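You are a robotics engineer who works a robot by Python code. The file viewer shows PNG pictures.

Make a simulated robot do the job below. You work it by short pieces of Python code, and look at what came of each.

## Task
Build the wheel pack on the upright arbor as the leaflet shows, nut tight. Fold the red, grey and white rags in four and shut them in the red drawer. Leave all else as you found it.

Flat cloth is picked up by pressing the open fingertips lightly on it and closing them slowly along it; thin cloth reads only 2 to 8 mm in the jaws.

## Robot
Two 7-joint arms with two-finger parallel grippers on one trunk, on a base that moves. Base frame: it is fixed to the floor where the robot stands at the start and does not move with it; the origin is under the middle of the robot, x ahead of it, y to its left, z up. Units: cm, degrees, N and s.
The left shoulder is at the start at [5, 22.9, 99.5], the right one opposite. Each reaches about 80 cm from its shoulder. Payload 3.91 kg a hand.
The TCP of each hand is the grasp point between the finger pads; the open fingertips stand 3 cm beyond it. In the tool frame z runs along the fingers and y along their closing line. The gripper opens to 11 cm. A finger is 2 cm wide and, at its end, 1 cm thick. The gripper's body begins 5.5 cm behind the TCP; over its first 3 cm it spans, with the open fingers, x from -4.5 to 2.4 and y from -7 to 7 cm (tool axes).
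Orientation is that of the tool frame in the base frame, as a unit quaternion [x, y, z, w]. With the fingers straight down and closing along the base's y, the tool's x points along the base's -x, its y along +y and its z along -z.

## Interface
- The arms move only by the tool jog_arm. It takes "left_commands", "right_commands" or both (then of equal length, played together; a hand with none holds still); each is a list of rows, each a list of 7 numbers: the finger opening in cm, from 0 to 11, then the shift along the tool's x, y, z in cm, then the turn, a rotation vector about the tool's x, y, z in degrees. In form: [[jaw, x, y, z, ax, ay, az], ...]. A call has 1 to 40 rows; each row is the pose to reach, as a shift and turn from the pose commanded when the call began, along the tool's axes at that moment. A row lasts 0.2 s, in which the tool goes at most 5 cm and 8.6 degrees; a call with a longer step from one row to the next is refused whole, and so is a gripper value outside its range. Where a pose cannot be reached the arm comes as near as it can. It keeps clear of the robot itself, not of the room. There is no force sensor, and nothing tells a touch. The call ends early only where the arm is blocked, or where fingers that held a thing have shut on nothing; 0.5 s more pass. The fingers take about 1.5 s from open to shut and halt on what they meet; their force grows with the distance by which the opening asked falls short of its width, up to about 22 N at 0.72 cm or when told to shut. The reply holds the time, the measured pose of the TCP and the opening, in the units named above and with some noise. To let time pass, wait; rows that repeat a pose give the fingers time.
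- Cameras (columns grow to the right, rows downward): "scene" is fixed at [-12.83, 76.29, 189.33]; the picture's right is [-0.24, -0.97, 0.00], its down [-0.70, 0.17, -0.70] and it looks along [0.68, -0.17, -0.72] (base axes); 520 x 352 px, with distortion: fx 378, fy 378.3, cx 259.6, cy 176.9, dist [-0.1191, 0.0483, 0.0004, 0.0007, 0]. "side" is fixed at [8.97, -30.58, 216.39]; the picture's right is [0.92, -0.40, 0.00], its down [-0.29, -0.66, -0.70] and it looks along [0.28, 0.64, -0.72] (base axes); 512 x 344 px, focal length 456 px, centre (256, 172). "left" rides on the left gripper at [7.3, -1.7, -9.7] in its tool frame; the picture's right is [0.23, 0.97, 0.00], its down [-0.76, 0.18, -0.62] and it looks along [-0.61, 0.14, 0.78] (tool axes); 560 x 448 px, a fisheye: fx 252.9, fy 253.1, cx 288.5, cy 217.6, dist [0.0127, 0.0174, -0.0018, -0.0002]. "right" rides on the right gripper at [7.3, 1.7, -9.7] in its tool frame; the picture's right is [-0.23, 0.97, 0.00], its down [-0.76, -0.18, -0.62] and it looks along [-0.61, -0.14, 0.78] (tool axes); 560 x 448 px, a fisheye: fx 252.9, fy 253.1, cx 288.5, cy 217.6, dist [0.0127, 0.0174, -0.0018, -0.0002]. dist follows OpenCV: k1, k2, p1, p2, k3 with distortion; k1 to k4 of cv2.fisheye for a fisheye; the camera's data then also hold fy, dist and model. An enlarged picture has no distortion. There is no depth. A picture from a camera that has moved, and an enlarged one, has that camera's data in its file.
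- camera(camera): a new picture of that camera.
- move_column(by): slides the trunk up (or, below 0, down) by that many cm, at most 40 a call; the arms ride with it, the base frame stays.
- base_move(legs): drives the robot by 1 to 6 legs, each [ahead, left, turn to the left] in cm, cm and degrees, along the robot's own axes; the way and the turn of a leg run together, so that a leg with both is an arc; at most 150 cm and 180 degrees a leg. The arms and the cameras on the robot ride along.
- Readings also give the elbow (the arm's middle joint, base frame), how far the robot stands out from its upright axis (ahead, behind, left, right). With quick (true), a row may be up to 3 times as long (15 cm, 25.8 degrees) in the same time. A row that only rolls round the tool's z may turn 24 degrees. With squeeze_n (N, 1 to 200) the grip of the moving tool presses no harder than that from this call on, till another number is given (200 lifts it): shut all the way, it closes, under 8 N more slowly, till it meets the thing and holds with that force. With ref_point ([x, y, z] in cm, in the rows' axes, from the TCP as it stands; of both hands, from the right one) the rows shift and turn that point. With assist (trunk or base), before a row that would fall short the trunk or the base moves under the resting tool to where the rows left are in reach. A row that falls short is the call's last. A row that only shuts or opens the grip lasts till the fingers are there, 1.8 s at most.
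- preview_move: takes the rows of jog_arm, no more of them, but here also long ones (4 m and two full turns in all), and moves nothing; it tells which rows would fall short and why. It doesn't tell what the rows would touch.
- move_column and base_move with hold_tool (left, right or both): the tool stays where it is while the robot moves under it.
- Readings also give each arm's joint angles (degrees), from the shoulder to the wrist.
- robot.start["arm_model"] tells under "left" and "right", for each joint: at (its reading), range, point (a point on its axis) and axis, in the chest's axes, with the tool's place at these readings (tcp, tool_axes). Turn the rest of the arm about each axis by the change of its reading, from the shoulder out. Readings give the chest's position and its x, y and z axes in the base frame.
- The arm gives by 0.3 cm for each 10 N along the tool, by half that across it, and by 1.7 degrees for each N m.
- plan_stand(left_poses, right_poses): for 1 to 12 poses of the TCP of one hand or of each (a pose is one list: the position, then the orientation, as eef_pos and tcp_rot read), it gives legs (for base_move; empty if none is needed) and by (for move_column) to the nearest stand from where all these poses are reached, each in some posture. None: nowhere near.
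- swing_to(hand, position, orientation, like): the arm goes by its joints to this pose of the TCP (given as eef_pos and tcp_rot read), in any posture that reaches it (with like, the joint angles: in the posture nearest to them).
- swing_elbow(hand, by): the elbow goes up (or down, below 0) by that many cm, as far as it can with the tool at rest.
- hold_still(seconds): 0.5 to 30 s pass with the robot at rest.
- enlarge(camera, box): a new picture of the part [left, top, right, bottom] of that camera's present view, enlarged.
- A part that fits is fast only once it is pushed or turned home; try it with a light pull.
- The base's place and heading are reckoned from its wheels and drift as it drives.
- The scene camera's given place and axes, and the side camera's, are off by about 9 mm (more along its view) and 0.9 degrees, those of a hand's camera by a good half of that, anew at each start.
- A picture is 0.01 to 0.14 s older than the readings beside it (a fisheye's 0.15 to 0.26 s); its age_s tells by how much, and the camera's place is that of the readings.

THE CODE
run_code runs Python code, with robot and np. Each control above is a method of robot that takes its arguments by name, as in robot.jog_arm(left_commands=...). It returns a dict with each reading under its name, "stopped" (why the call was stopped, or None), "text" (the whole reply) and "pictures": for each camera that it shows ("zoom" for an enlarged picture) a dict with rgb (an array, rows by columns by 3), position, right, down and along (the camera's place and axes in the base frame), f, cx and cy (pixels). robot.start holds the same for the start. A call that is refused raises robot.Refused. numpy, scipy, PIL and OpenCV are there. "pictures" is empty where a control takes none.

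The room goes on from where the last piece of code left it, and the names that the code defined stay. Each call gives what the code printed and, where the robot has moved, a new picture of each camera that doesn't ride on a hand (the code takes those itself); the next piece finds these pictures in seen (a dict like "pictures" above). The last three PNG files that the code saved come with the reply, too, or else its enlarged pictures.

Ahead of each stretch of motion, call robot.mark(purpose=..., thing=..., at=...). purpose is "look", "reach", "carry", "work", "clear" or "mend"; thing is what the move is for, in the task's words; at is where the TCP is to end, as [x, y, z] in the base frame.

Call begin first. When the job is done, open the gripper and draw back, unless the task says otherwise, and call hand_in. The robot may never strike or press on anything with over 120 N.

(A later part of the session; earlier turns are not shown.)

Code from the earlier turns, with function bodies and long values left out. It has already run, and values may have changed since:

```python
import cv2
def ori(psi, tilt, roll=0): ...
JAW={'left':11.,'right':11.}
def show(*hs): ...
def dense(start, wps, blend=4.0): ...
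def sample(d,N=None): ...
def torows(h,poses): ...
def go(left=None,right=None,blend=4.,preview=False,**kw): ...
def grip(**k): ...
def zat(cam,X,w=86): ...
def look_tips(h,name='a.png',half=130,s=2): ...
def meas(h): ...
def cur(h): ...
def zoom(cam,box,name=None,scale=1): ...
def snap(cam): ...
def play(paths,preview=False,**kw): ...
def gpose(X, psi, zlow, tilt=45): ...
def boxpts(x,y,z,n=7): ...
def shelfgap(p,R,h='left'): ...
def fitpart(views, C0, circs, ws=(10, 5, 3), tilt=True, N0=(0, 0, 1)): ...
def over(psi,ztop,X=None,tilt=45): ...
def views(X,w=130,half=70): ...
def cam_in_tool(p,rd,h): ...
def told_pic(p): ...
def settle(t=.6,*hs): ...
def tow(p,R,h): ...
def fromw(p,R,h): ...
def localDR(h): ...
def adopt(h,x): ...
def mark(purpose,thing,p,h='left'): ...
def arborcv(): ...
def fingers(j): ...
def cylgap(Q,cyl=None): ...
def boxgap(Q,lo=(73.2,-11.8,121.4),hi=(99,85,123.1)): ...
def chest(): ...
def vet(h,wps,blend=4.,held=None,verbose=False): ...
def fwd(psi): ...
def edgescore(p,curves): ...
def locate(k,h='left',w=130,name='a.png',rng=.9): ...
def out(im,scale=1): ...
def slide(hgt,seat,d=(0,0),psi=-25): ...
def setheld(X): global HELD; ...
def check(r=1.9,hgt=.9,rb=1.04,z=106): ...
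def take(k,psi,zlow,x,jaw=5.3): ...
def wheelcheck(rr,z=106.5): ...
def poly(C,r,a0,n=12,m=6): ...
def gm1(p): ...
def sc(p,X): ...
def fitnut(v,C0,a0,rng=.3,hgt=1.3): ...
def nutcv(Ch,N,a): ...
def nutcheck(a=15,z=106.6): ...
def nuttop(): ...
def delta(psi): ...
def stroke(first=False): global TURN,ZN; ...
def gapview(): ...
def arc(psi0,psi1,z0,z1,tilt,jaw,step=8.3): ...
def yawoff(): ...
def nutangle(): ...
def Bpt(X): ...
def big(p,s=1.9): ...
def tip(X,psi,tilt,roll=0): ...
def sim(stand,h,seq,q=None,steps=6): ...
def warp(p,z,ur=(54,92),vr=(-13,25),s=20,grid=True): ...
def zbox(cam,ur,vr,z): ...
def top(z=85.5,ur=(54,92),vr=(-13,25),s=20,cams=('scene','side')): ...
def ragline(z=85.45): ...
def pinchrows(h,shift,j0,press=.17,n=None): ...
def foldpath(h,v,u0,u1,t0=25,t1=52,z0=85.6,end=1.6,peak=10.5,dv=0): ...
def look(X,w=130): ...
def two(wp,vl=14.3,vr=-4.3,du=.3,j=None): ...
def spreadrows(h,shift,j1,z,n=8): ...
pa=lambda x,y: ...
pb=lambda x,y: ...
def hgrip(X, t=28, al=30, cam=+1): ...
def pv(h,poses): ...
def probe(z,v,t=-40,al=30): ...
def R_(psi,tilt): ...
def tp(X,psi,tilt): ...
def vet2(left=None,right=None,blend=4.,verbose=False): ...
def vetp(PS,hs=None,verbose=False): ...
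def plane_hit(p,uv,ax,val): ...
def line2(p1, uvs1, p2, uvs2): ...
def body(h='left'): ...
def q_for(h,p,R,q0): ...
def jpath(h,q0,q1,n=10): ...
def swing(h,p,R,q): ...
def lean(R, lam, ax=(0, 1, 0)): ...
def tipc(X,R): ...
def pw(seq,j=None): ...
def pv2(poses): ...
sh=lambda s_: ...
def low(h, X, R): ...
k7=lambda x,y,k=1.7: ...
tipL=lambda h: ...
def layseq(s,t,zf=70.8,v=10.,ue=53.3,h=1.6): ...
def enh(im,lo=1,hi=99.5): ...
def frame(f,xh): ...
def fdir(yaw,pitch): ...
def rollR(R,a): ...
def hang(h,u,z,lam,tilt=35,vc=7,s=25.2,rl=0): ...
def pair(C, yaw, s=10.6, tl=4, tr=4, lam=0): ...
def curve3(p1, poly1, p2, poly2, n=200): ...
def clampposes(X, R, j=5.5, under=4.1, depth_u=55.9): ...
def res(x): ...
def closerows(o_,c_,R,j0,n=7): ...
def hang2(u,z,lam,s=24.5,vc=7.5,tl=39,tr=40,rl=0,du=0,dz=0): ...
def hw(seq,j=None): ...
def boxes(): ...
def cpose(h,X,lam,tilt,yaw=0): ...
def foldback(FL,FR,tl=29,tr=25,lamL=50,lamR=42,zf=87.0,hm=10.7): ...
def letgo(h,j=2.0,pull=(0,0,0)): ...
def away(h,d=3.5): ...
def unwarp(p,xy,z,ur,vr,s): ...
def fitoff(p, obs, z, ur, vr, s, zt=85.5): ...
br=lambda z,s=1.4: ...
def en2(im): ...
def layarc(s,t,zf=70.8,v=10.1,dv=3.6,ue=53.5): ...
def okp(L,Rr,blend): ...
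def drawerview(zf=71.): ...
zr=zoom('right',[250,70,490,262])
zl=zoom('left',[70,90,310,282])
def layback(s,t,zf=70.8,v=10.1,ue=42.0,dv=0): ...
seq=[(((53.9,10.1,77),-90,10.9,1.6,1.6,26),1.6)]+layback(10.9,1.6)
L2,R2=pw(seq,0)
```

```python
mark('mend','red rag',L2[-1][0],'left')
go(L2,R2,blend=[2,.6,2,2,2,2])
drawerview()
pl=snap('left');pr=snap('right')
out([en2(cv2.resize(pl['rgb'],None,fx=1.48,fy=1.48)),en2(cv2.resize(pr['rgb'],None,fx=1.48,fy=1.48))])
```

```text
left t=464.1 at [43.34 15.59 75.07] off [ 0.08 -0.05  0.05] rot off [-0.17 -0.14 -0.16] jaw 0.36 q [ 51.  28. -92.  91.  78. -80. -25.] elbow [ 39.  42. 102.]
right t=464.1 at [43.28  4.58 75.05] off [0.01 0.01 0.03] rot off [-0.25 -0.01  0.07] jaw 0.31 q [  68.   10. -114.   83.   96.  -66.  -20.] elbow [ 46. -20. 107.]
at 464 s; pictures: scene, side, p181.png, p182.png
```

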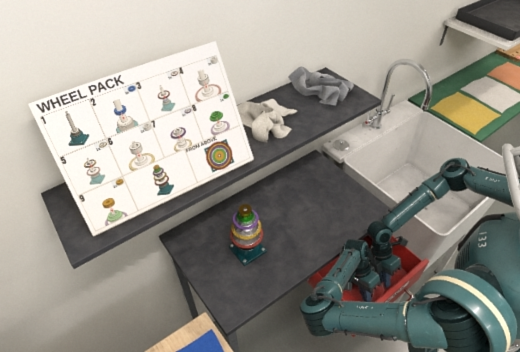

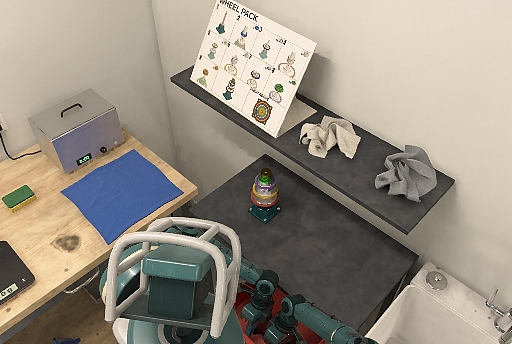

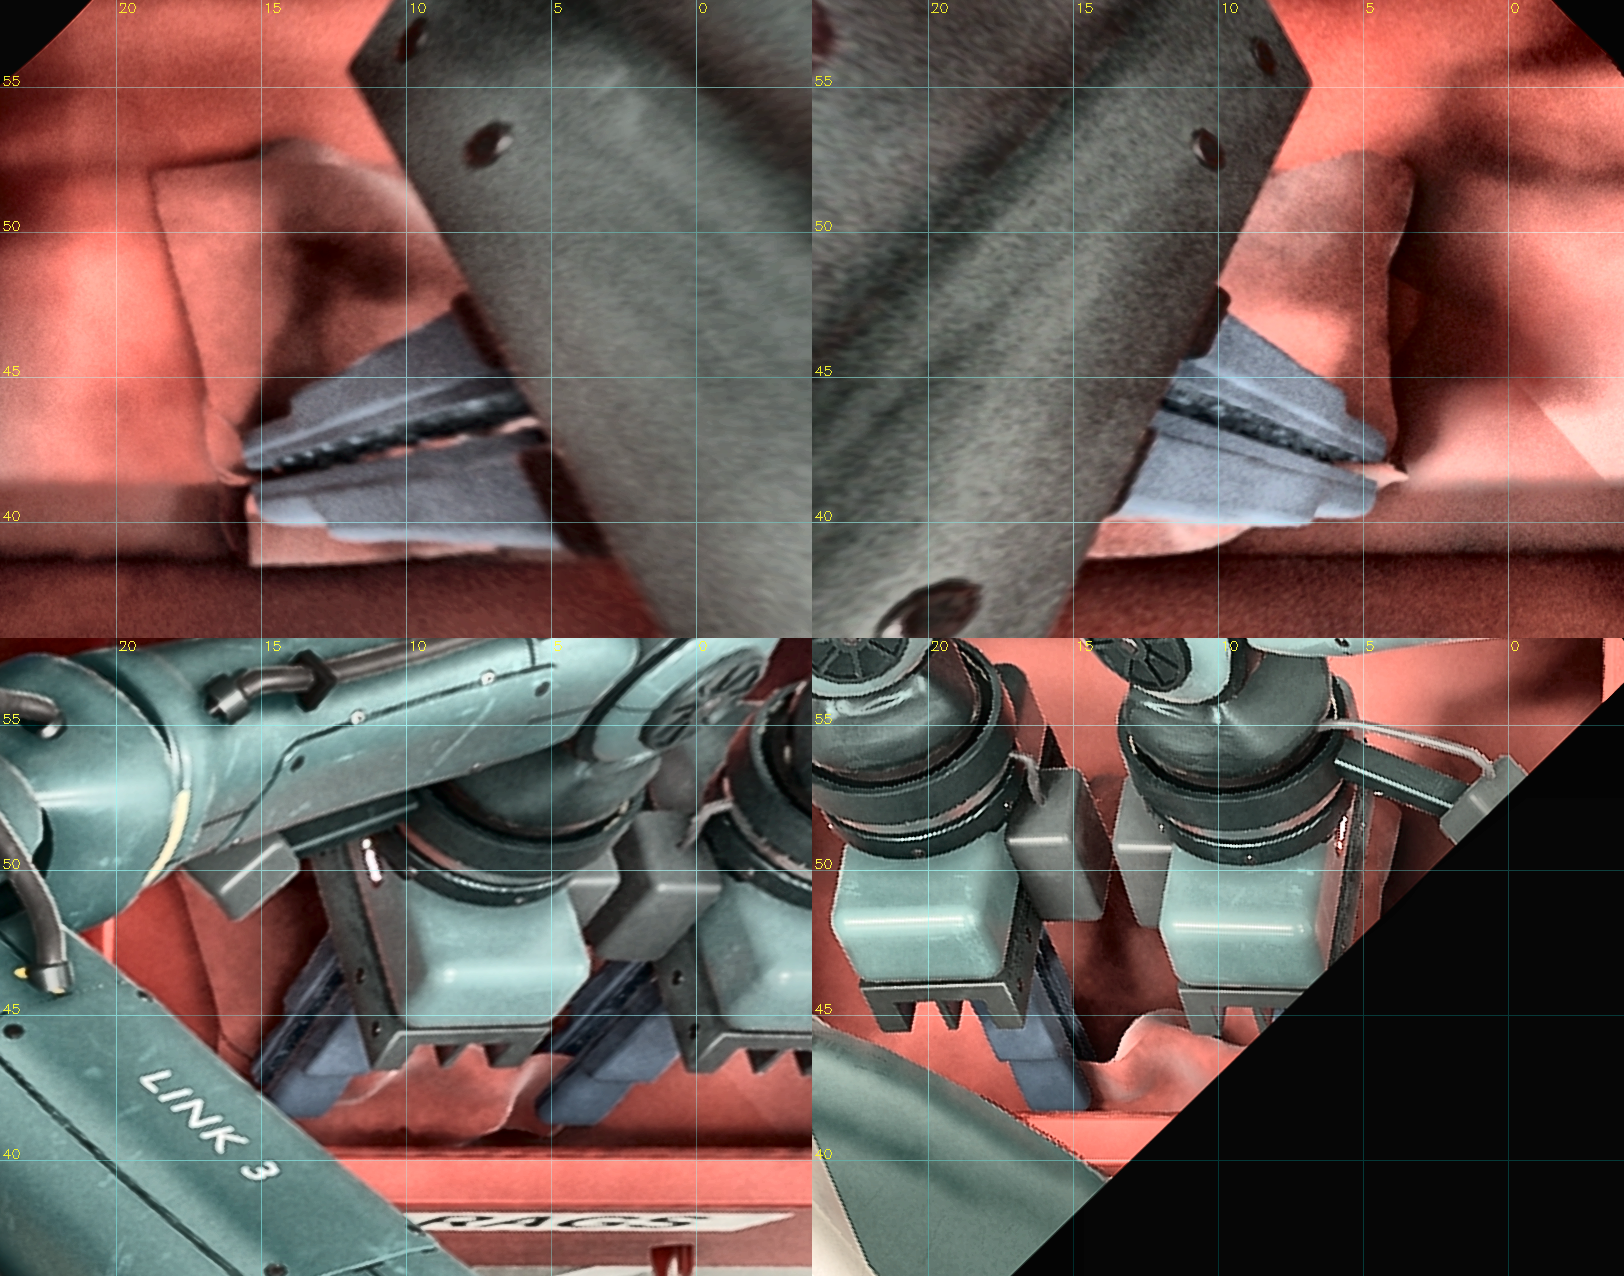

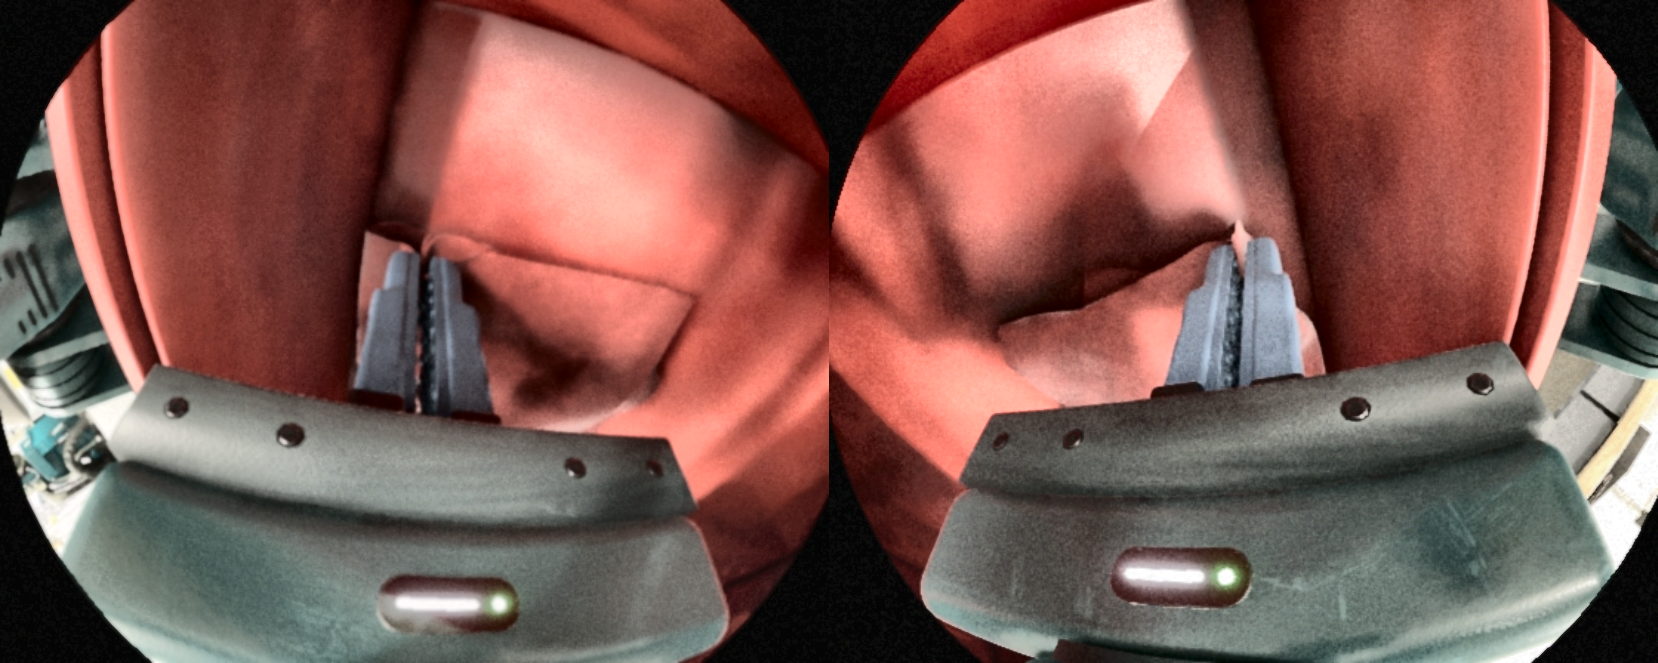

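```python
def layedge(s,t,zf=70.8,v=10.1,ue=42.4):
    P=[(60.5,96.3,14,1.8),(56.5,93.3,21,1.8),(53,88.3,22,1.8),(51,82,18,1.7),(49.2,max(77.5,zf+5.5),10,1.5),(46.5,zf+3.7,-4,1.4),(ue+1.8,zf+2.2,-17,1.2),(ue,zf+1.5,-23,.9)]
    return [(((u,v,z),-90,s,t,t,l),sp) for u,z,l,sp in P]
s2,t2=10.9,1.6
upq=[(((42.8,10.1,77),-90,s2,t2,t2,-20),2),(((45,10.1,89),-90,s2,t2,t2,-5),3),(((51,10.1,98.5),-90,s2,t2,t2,2),3),(((65.5,10.1,99.3),-90,s2,t2,t2,8),2.6)]
L2,R2=pw(upq,0);vet2(L2,R2,blend=4);okp(L2,R2,4)
L3,R3=pw(upq+layedge(s2,t2),0);vet2(L3,R3,blend=[4,4,4,0,2,2,2,2,2,2,2])
```

```text
left 17 rows {'ik': (-0.0, 16), 'table': (3.8, 0), 'front': (2.5, 0), 'front.f': (2.7, 0), 'sideL': (2.9, 0)} q range [ 52.  27. -91.  89.  75. -97. -29.] [ 82.  36. -77. 121.  82. -81.  -5.]
right 17 rows {'ik': (-0.0, 16), 'table': (3.8, 0), 'front': (2.5, 0), 'front.f': (2.7, 0), 'sideR': (2.9, 0)} q range [  69.   11. -114.   79.   89.  -79.  -24.] [ 101.   18. -101.  112.   96.  -66.    4.]
hand-hand 2.4 at row 0
every row is in reach
left 49 rows {'ik': (-0.0, 48), 'table': (3.1, 43), 'table.f': (3.2, 27), 'front': (2.3, 48), 'front.f': (2.7, 0), 'sideL': (1.8, 48)} q range [ 52.  28. -96.  91.  41. -97. -27.] [ 82.  37. -77. 123.  82. -75.   0.]
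right 49 rows {'ik': (-0.0, 48), 'table': (3.1, 43), 'table.f': (3.2, 27), 'front': (2.3, 48), 'front.f': (2.7, 0), 'sideR': (1.9, 48)} q range [  69.   10. -121.   82.   56.  -79.  -22.] [ 101.   18. -101.  114.   96.  -59.   21.]
hand-hand 2.4 at row 20
at 464 s; pictures: scene, side
```

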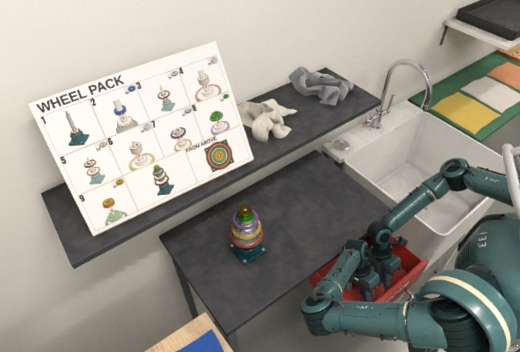

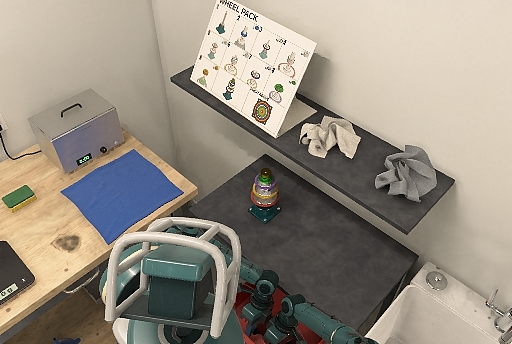

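```python
le=layedge(s2,t2)
L3,R3=pw(upq+le[:3],0)
mark('mend','red rag',L3[-1][0],'left')
go(L3,R3,blend=[4,4,4,0,2,2])
pl=snap('left');pr=snap('right')
out([big(pl,1.48),big(pr,1.48)])
look((58,10,87),120)
```

```text
left t=469.8 at [51.94 15.66 91.11] off [0.06 0.02 0.03] rot off [-0.07  0.09 -0.11] jaw 0.36 q [ 68.  37. -91. 124.  45. -86.   0.] elbow [ 41.  46. 110.]
right t=469.8 at [51.89  4.51 91.07] off [ 0.01 -0.06 -0.01] rot off [0.25 0.26 0.01] jaw 0.31 q [  94.   14. -115.  115.   60.  -71.   20.] elbow [ 48. -22. 121.]
at 470 s; pictures: scene, side, p183.png, p184.png
```

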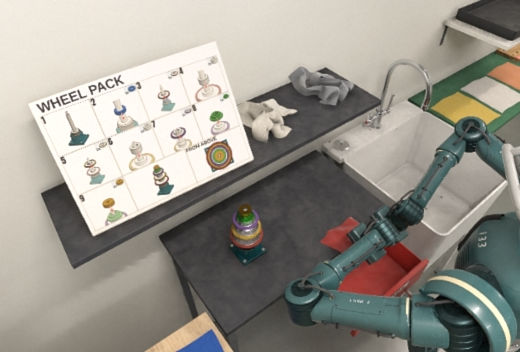

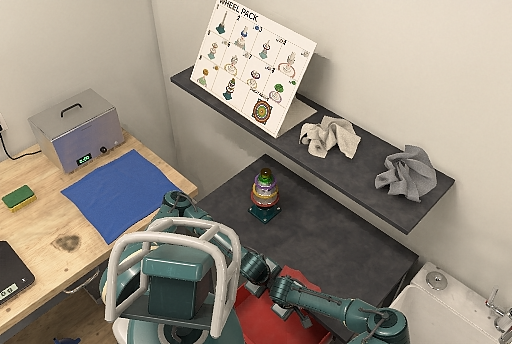

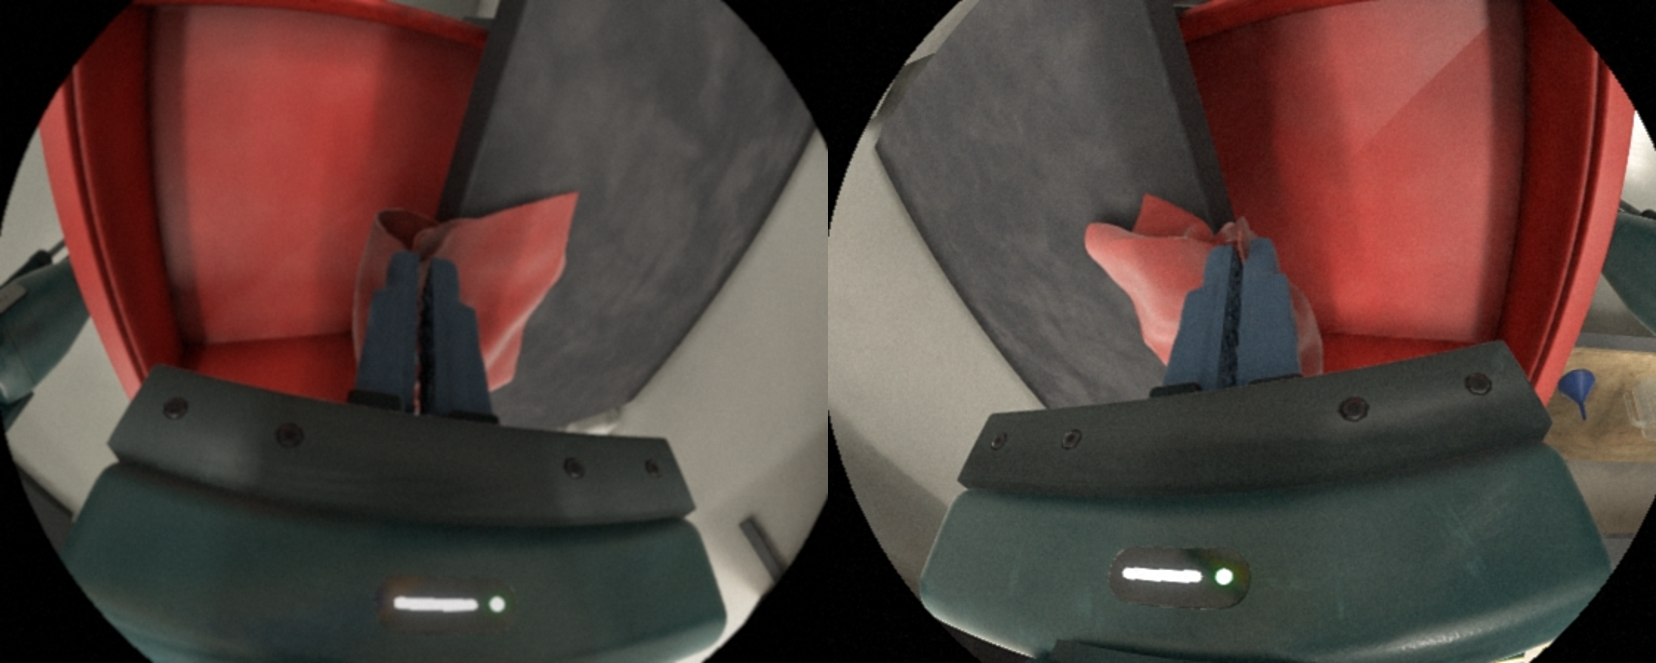

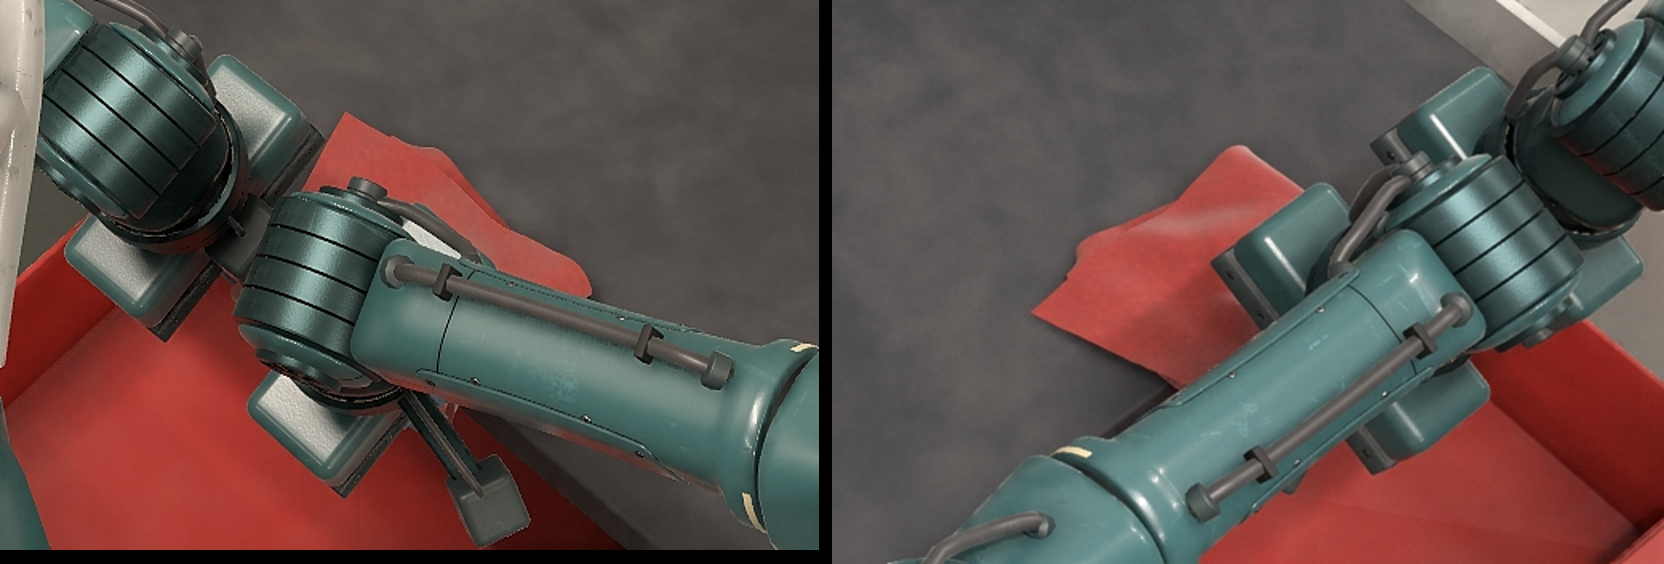

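```python
L3,R3=pw(le[3:],0)
if okp(L3,R3,2):
    mark('carry','red rag',L3[-1][0],'left')
    go(L3,R3,blend=2)
    drawerview()
    pl=snap('left');pr=snap('right')
    out([en2(cv2.resize(pl['rgb'],None,fx=1.48,fy=1.48)),en2(cv2.resize(pr['rgb'],None,fx=1.48,fy=1.48))])
```

```text
every row is in reach
left t=474.9 at [43.72 15.57 75.1 ] off [ 0.15 -0.07  0.04] rot off [0.12 0.03 0.22] jaw 0.34 q [ 53.  28. -94.  92.  78. -78. -24.] elbow [ 40.  42. 103.]
right t=474.9 at [43.59  4.53 75.09] off [ 0.02 -0.04  0.03] rot off [ 0.18 -0.12  0.2 ] jaw 0.29 q [  69.   10. -116.   84.   96.  -64.  -18.] elbow [ 46. -20. 108.]
at 475 s; pictures: scene, side, p185.png, p186.png
```

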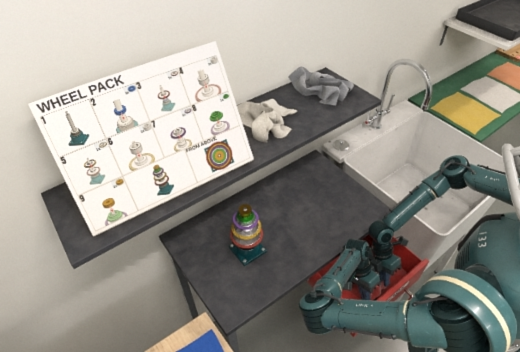

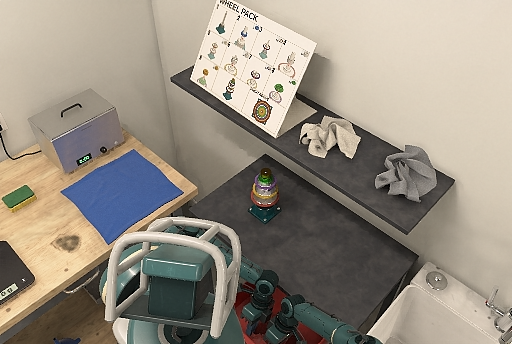

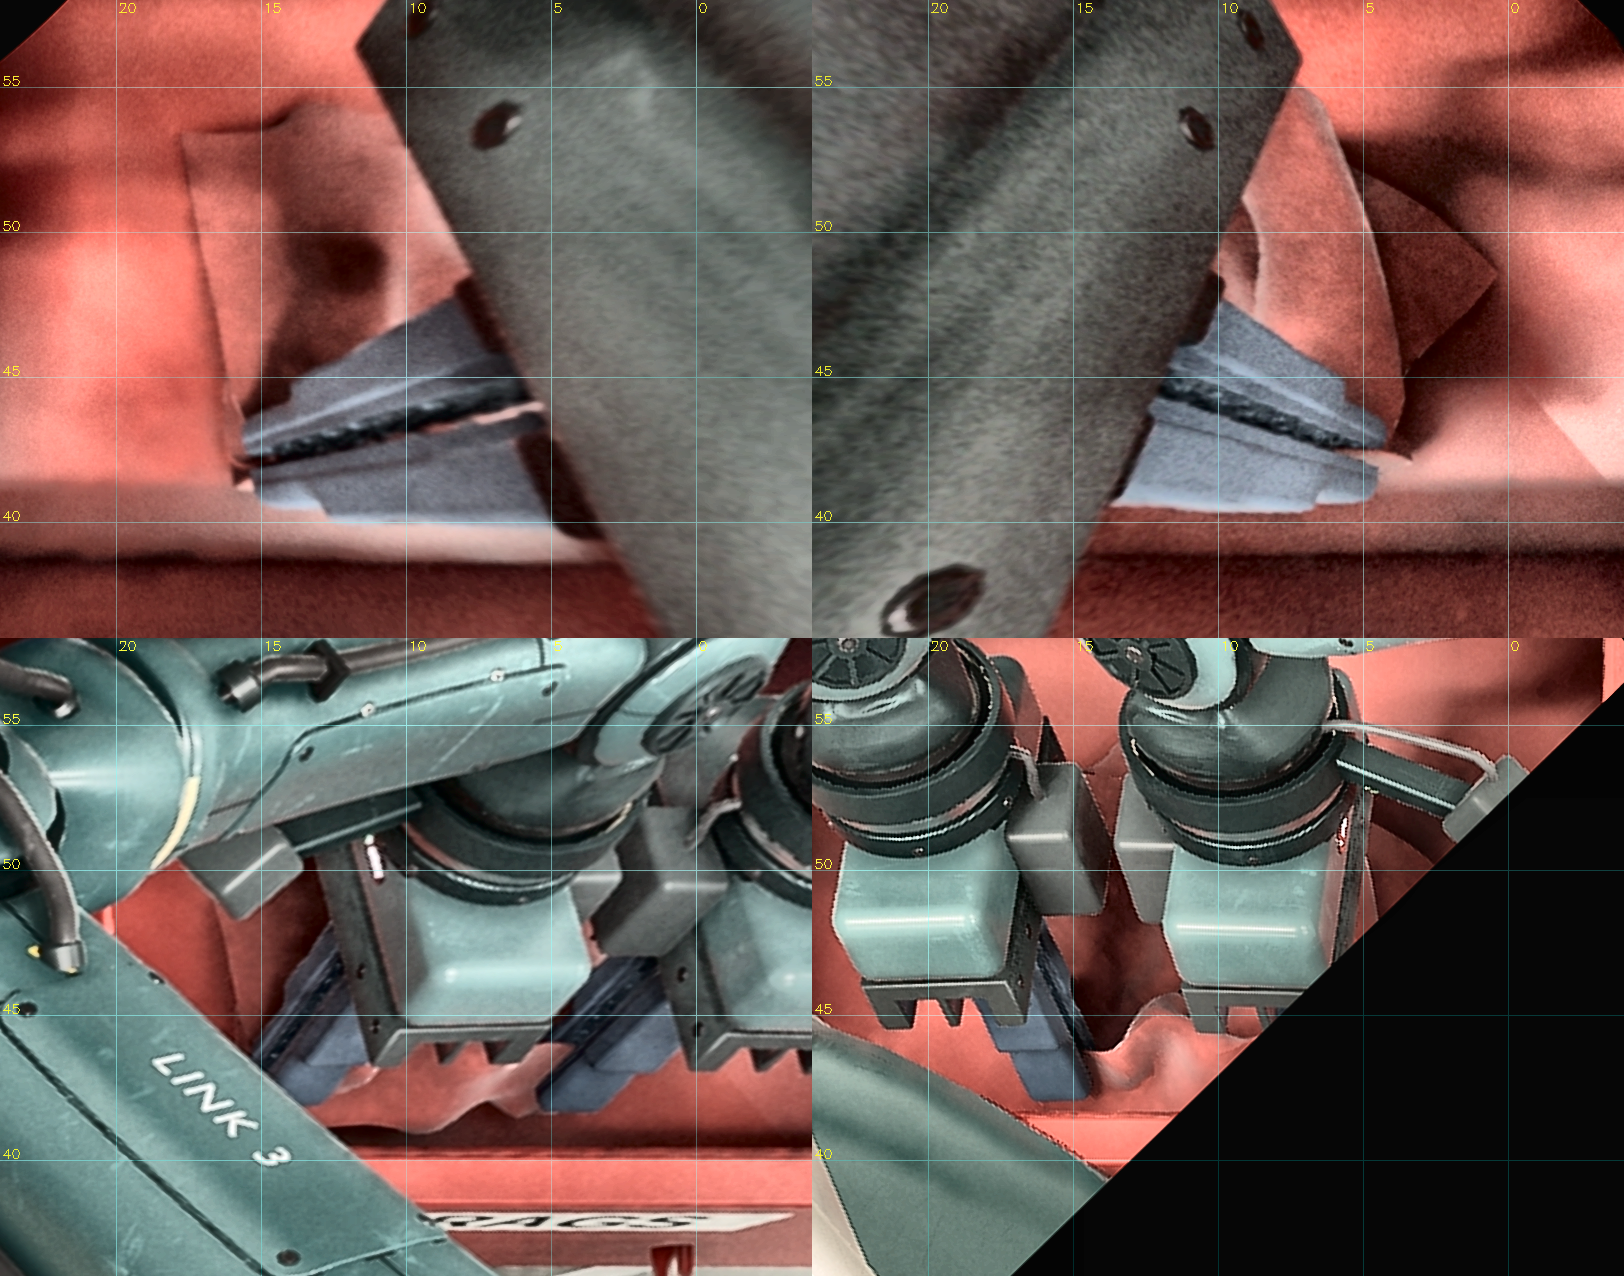

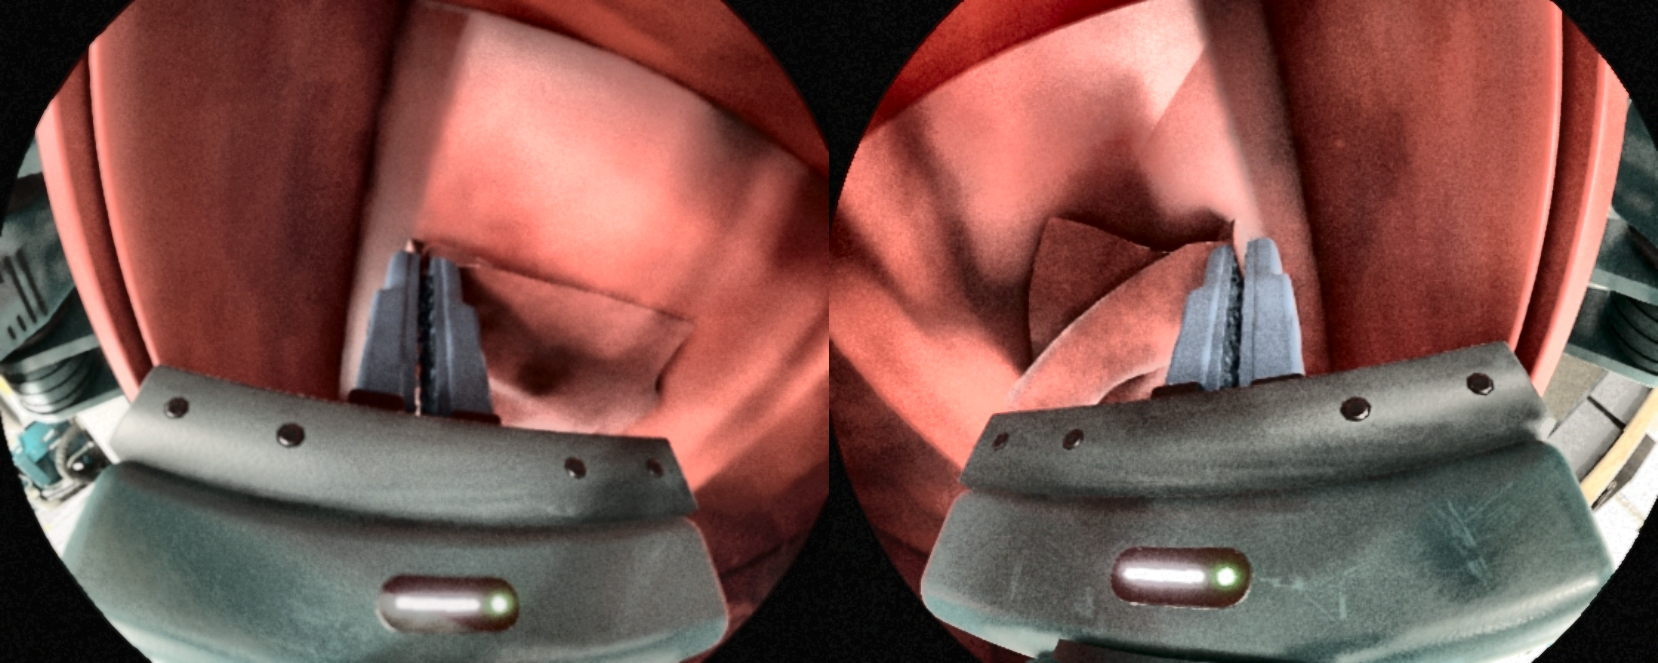

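```python
s3,t3=11.5,1.5
def P_(u,z,l,sp,v=10.1,s=None,t=None): return (((u,v,z),-90,s or s3,t or t3,t or t3,l),sp)
upq=[P_(43.2,77,-19,2,s=10.9),P_(46,89,0,3),P_(53,99,20,3.4),P_(70,100.5,40,3.6),P_(84,98.2,48,3)]
laytab=[P_(77,95.6,52,2),P_(71,92.3,55,2),P_(66,89,58,1.8),P_(62,87.2,60,1.4)]
L3,R3=pw(upq+laytab,0);bl=[4,4,4,4,0,2,2,2]
vet2(L3,R3,blend=bl);okp(L3,R3,bl)
```

```text
left 34 rows {'ik': (-0.0, 33), 'table': (3.4, 30), 'table.f': (0.7, 33), 'front': (2.6, 0), 'front.f': (3.1, 0), 'sideL': (3.0, 0)} q range [  54.   22. -101.   73.   -8.  -94.  -25.] [ 82.  37. -83. 127.  78. -59.  11.]
right 34 rows {'ik': (-0.0, 33), 'table': (3.4, 30), 'table.f': (0.7, 33), 'front': (2.6, 0), 'front.f': (3.1, 0), 'sideR': (3.0, 0)} q range [  71.    5. -128.   62.   14.  -85.  -16.] [ 107.   17. -108.  117.   95.  -49.   38.]
hand-hand 2.4 at row 1
every row is in reach
at 475 s; pictures: scene, side
```

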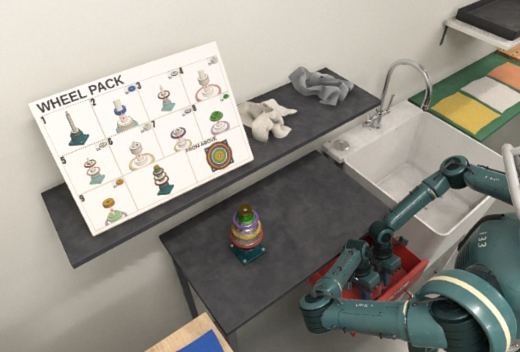

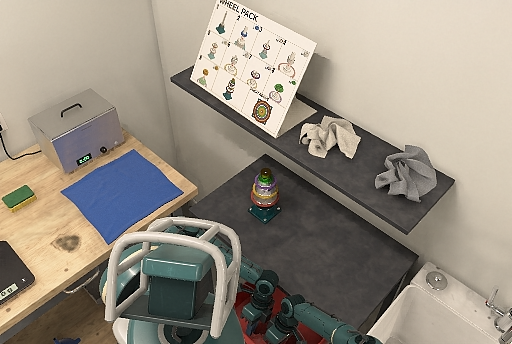

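```python
mark('mend','red rag',L3[-1][0],'left')
go(L3,R3,blend=bl)
ur=(54,80);vr=(-4,24)
pl=snap('left');pr=snap('right')
out([warp(zbox('scene',ur,vr,85.8),85.8,ur,vr,29),warp(zbox('side',ur,vr,85.8),85.8,ur,vr,29)])
out([big(pl,1.48),big(pr,1.48)])
```

```text
left t=482.3 at [59.43 15.91 88.64] off [ 0.03 -0.02 -0.06] rot off [ 0.05 -0.16 -0.22] jaw 0.34 q [  58.   35. -100.  115.   -8.  -81.   10.] elbow [ 40.  46. 105.]
right t=482.3 at [59.47  4.23 88.76] off [ 0.07 -0.04  0.06] rot off [0.26 0.21 0.11] jaw 0.29 q [  84.    8. -127.  107.   13.  -85.   37.] elbow [ 48. -19. 115.]
at 483 s; pictures: scene, side, p187.png, p188.png
```

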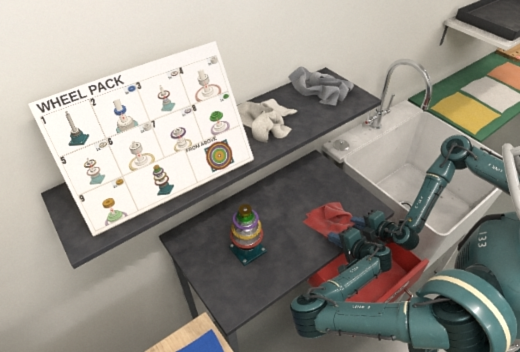

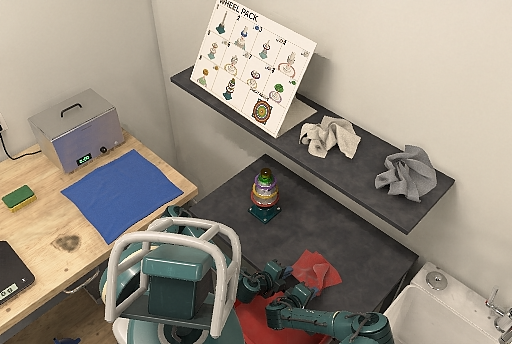

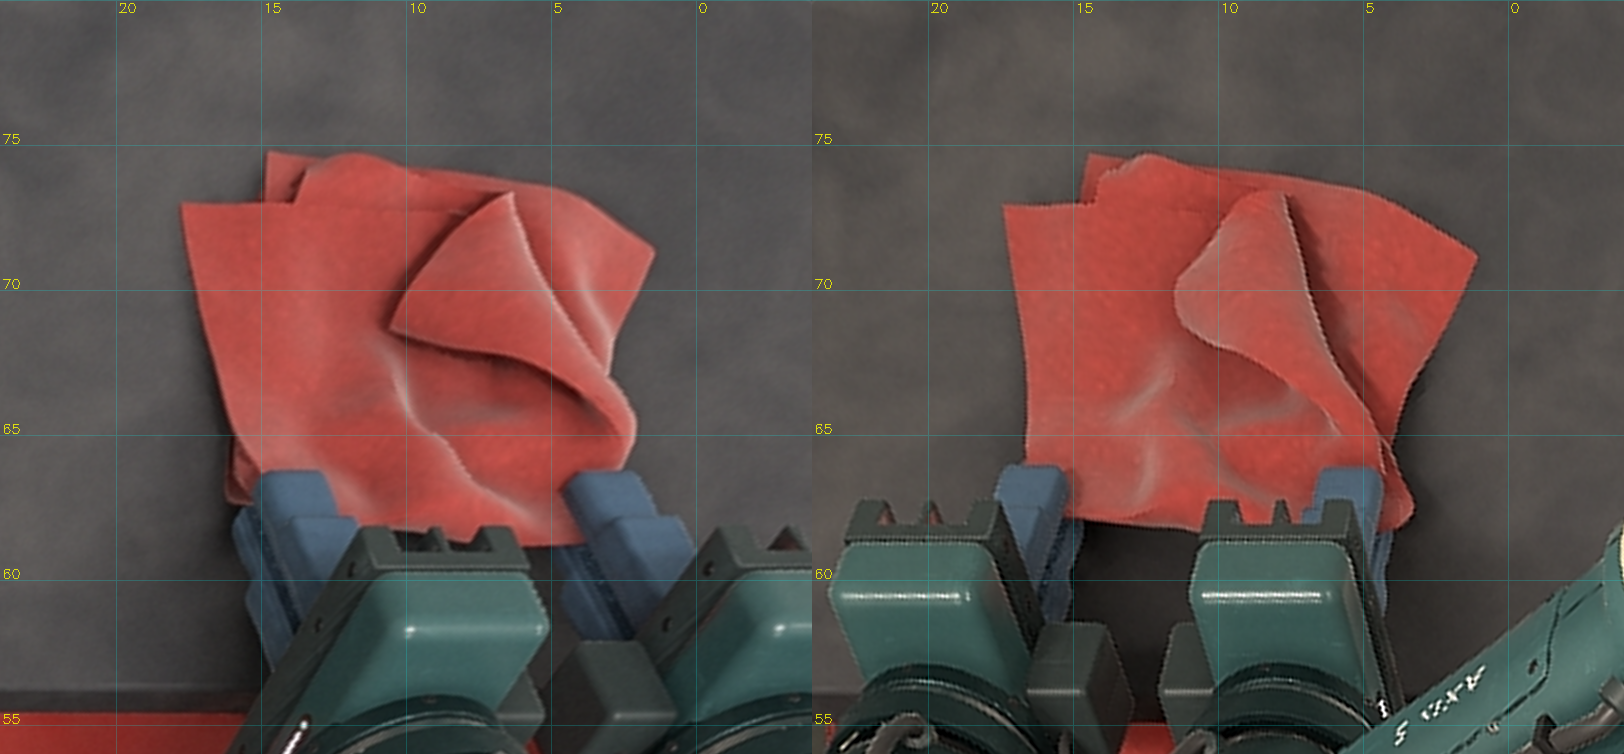

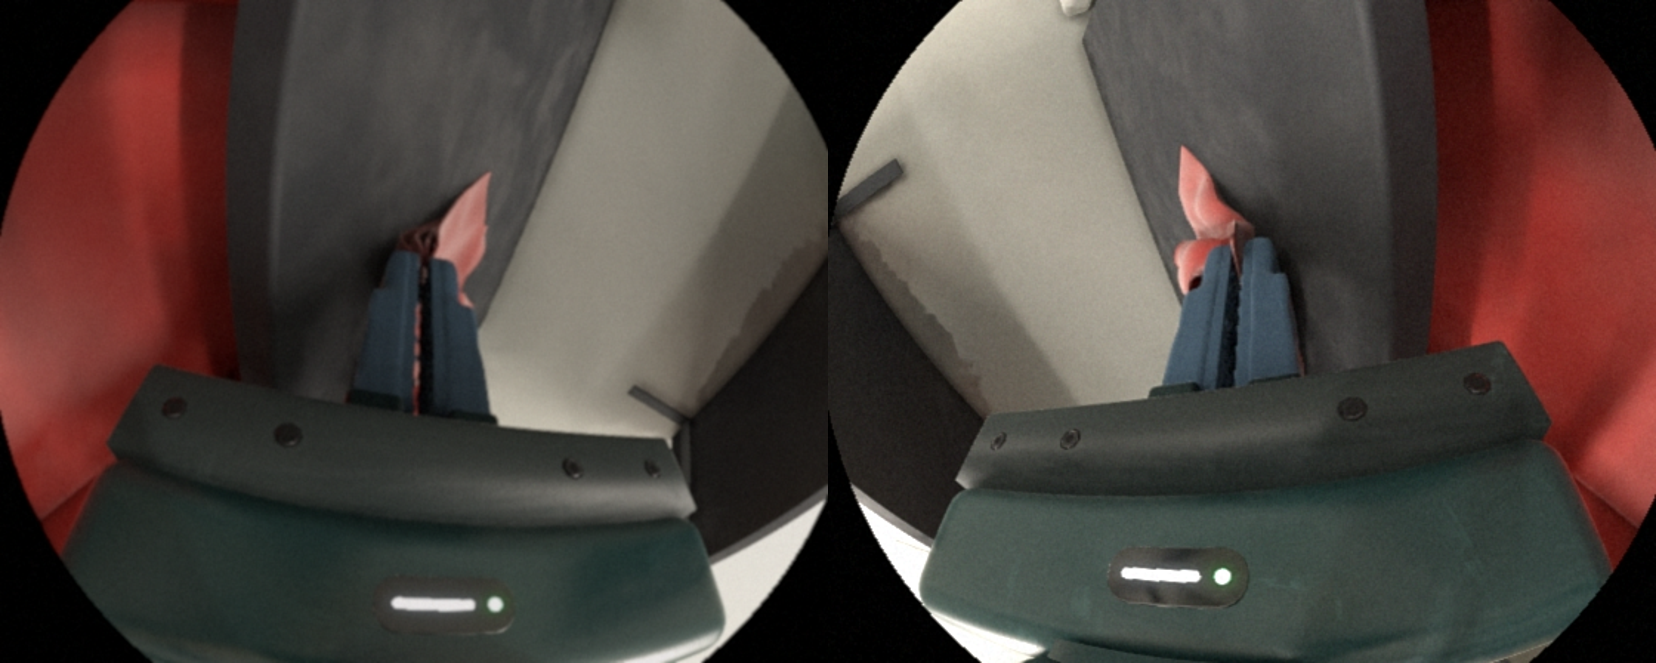

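```python
mark('clear','red rag',cur('left')[0]+[-4,0,3],'left')
P={}
for h in('left','right'):
    r_=letgo(h,2.4);p,R,j=r_[-1]
    r_=[(a+[0,0,-.1*min(k+1,3)],b,c) for k,(a,b,c) in enumerate(r_)];p=r_[-1][0]
    P[h]=r_+[(p+np.array([-.9,0,.2])*k,R,j+.15*k) for k in(1,2,3,4)]+[(p+[-4.3,0,1.8],R,3.3),(p+[-4.8,0,3.2],R,3.6)]
vetp(P)
play(P);show('left','right')
out([warp(zbox('scene',ur,vr,85.8),85.8,ur,vr,29),warp(zbox('side',ur,vr,85.8),85.8,ur,vr,29)])
look((66,9,86),80)
```

```text
left 9 rows {'ik': (-0.0, 8), 'table.f': (0.3, 2)} q range [  57.   35. -101.  115.   -9.  -91.    9.] [  59.   36. -100.  127.   -7.  -81.   10.]
right 9 rows {'ik': (-0.0, 8), 'table.f': (0.3, 2)} q range [  84.    8. -127.  107.   14.  -95.   36.] [  86.    9. -124.  118.   16.  -85.   38.]
hand-hand 3.0 at row 0
left t=485.4 at [55.21 15.97 92.52] off [ 0.07  0.04 -0.01] rot off [-0.02 -0.07  0.1 ] jaw 3.62 q [  59.   36. -100.  127.   -7.  -91.    9.] elbow [ 40.  46. 106.]
right t=485.4 at [55.21  4.23 92.57] off [ 0.07 -0.05  0.04] rot off [-0.07 -0.13  0.24] jaw 3.65 q [  87.    9. -124.  118.   16.  -94.   37.] elbow [ 48. -19. 117.]
at 485 s; pictures: scene, side, p189.png, p190.png
```

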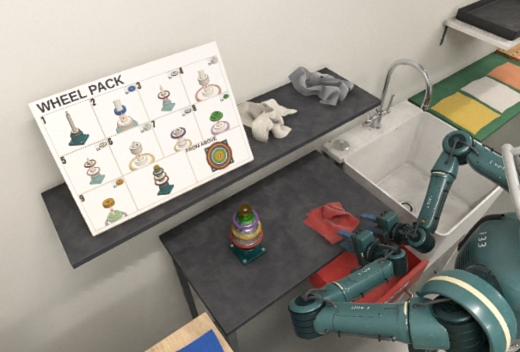

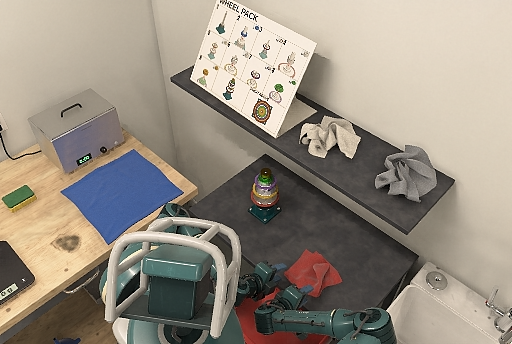

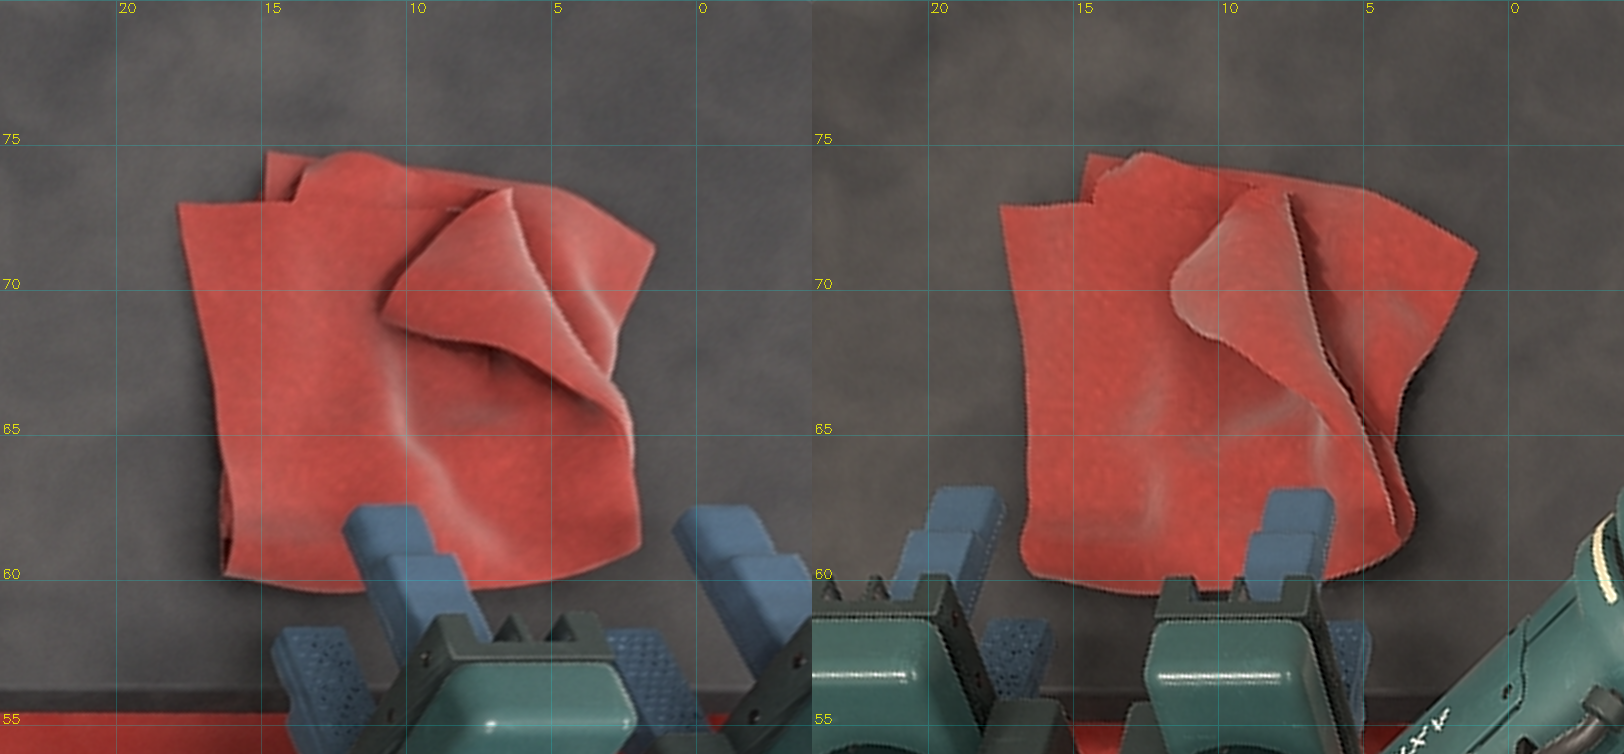

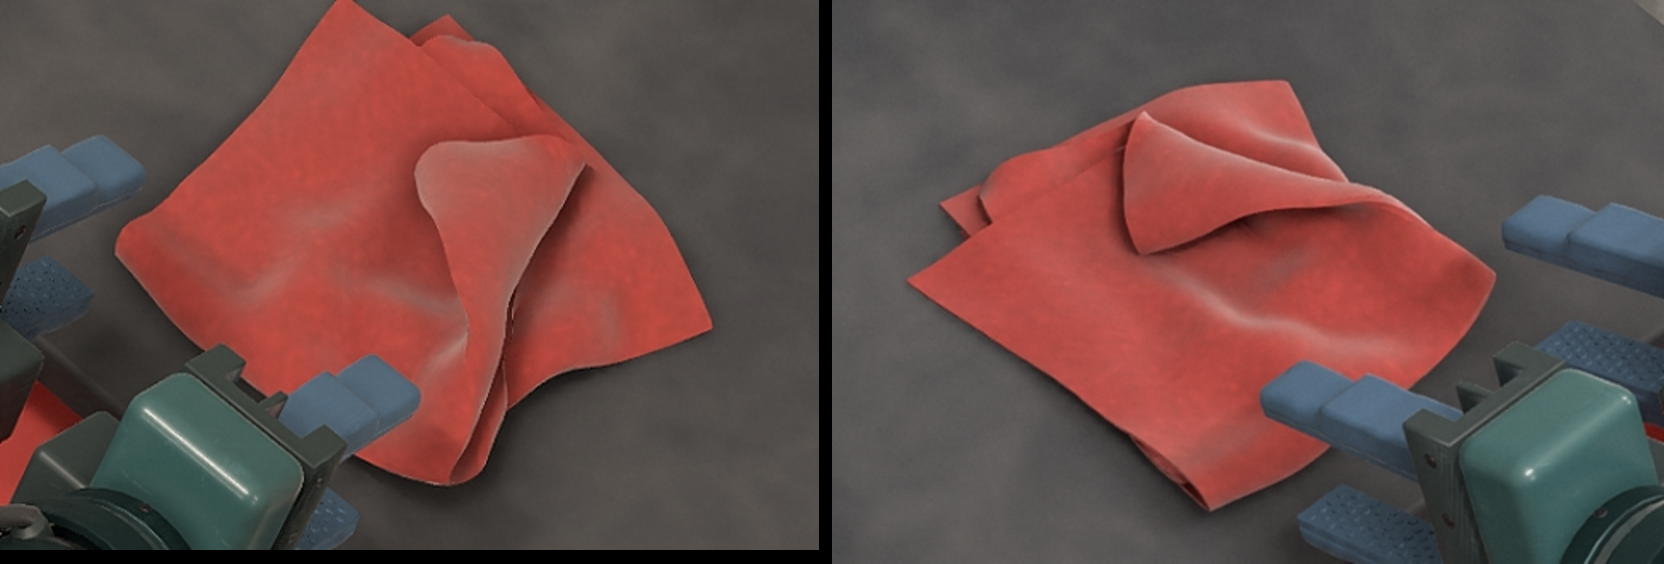

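```python
a=zat('scene',(73.5,14,85.8),40);b=zat('side',(73.5,14,85.8),40)
out([en2(big(b,1.6) if not isinstance(big(b,1.6),dict) else b['rgb']),en2(big(a,1.6))])
```

```text
at 485 s; pictures: p191.png
```

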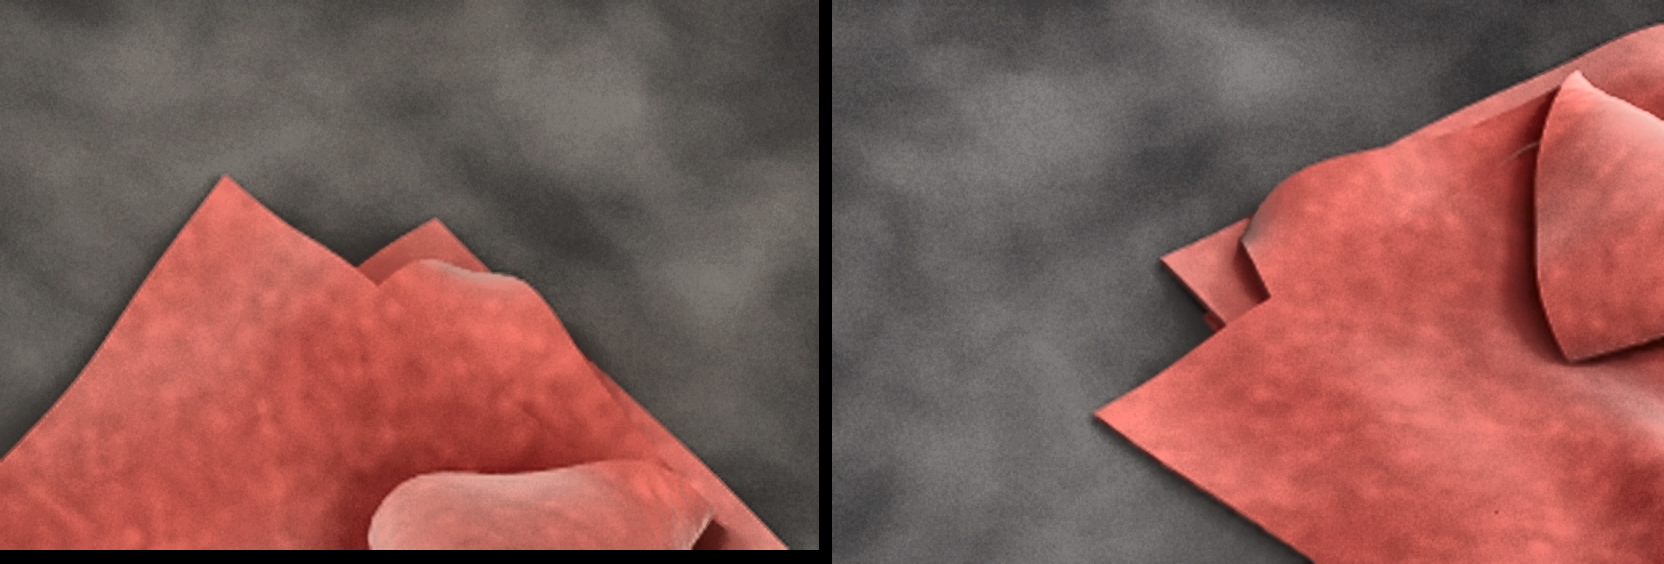

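```python
Rs=ori(-64,20)
lw=lambda X,R=Rs:low('left',X,R)
Lw=[(lw((64.5,16.5,90.5),lean(ori(-75,12),25)),lean(ori(-75,12),25),2,3),(lw((67.5,14.6,87.6)),Rs,1.5,2),(lw((68.1,13.2,86.3)),Rs,1.5,1.2),(lw((70.5,8,86.4)),Rs,1.5,1.2),(lw((72.7,3.4,86.6)),Rs,1.5,1.2),(lw((72.4,3.0,90),ori(-70,14)),ori(-70,14),3,1.8)]
Rc=lean(ori(90,1.6),62)
pc=tipc((48.5,1.5,87.5),Rc)[0]
Rw=[(pc,Rc,5.5,1.5)]
vet2(Lw,Rw,blend=1.2);okp(Lw,Rw,1.2)
```

```text
left 29 rows {'ik': (-0.0, 28), 'table.f': (1.0, 17)} q range [ 59.   2. -99.  47.  -4. -90. -25.] [ 76.  41. -77. 127.  78. -67.   9.]
right 29 rows {'ik': (-0.0, 28), 'table.f': (2.9, 3)} q range [  77.    4. -134.  119.    7. -112.   38.] [  87.    8. -124.  127.   16.  -95.   47.]
hand-hand 3.2 at row 0
every row is in reach
at 485 s; pictures: scene, side
```

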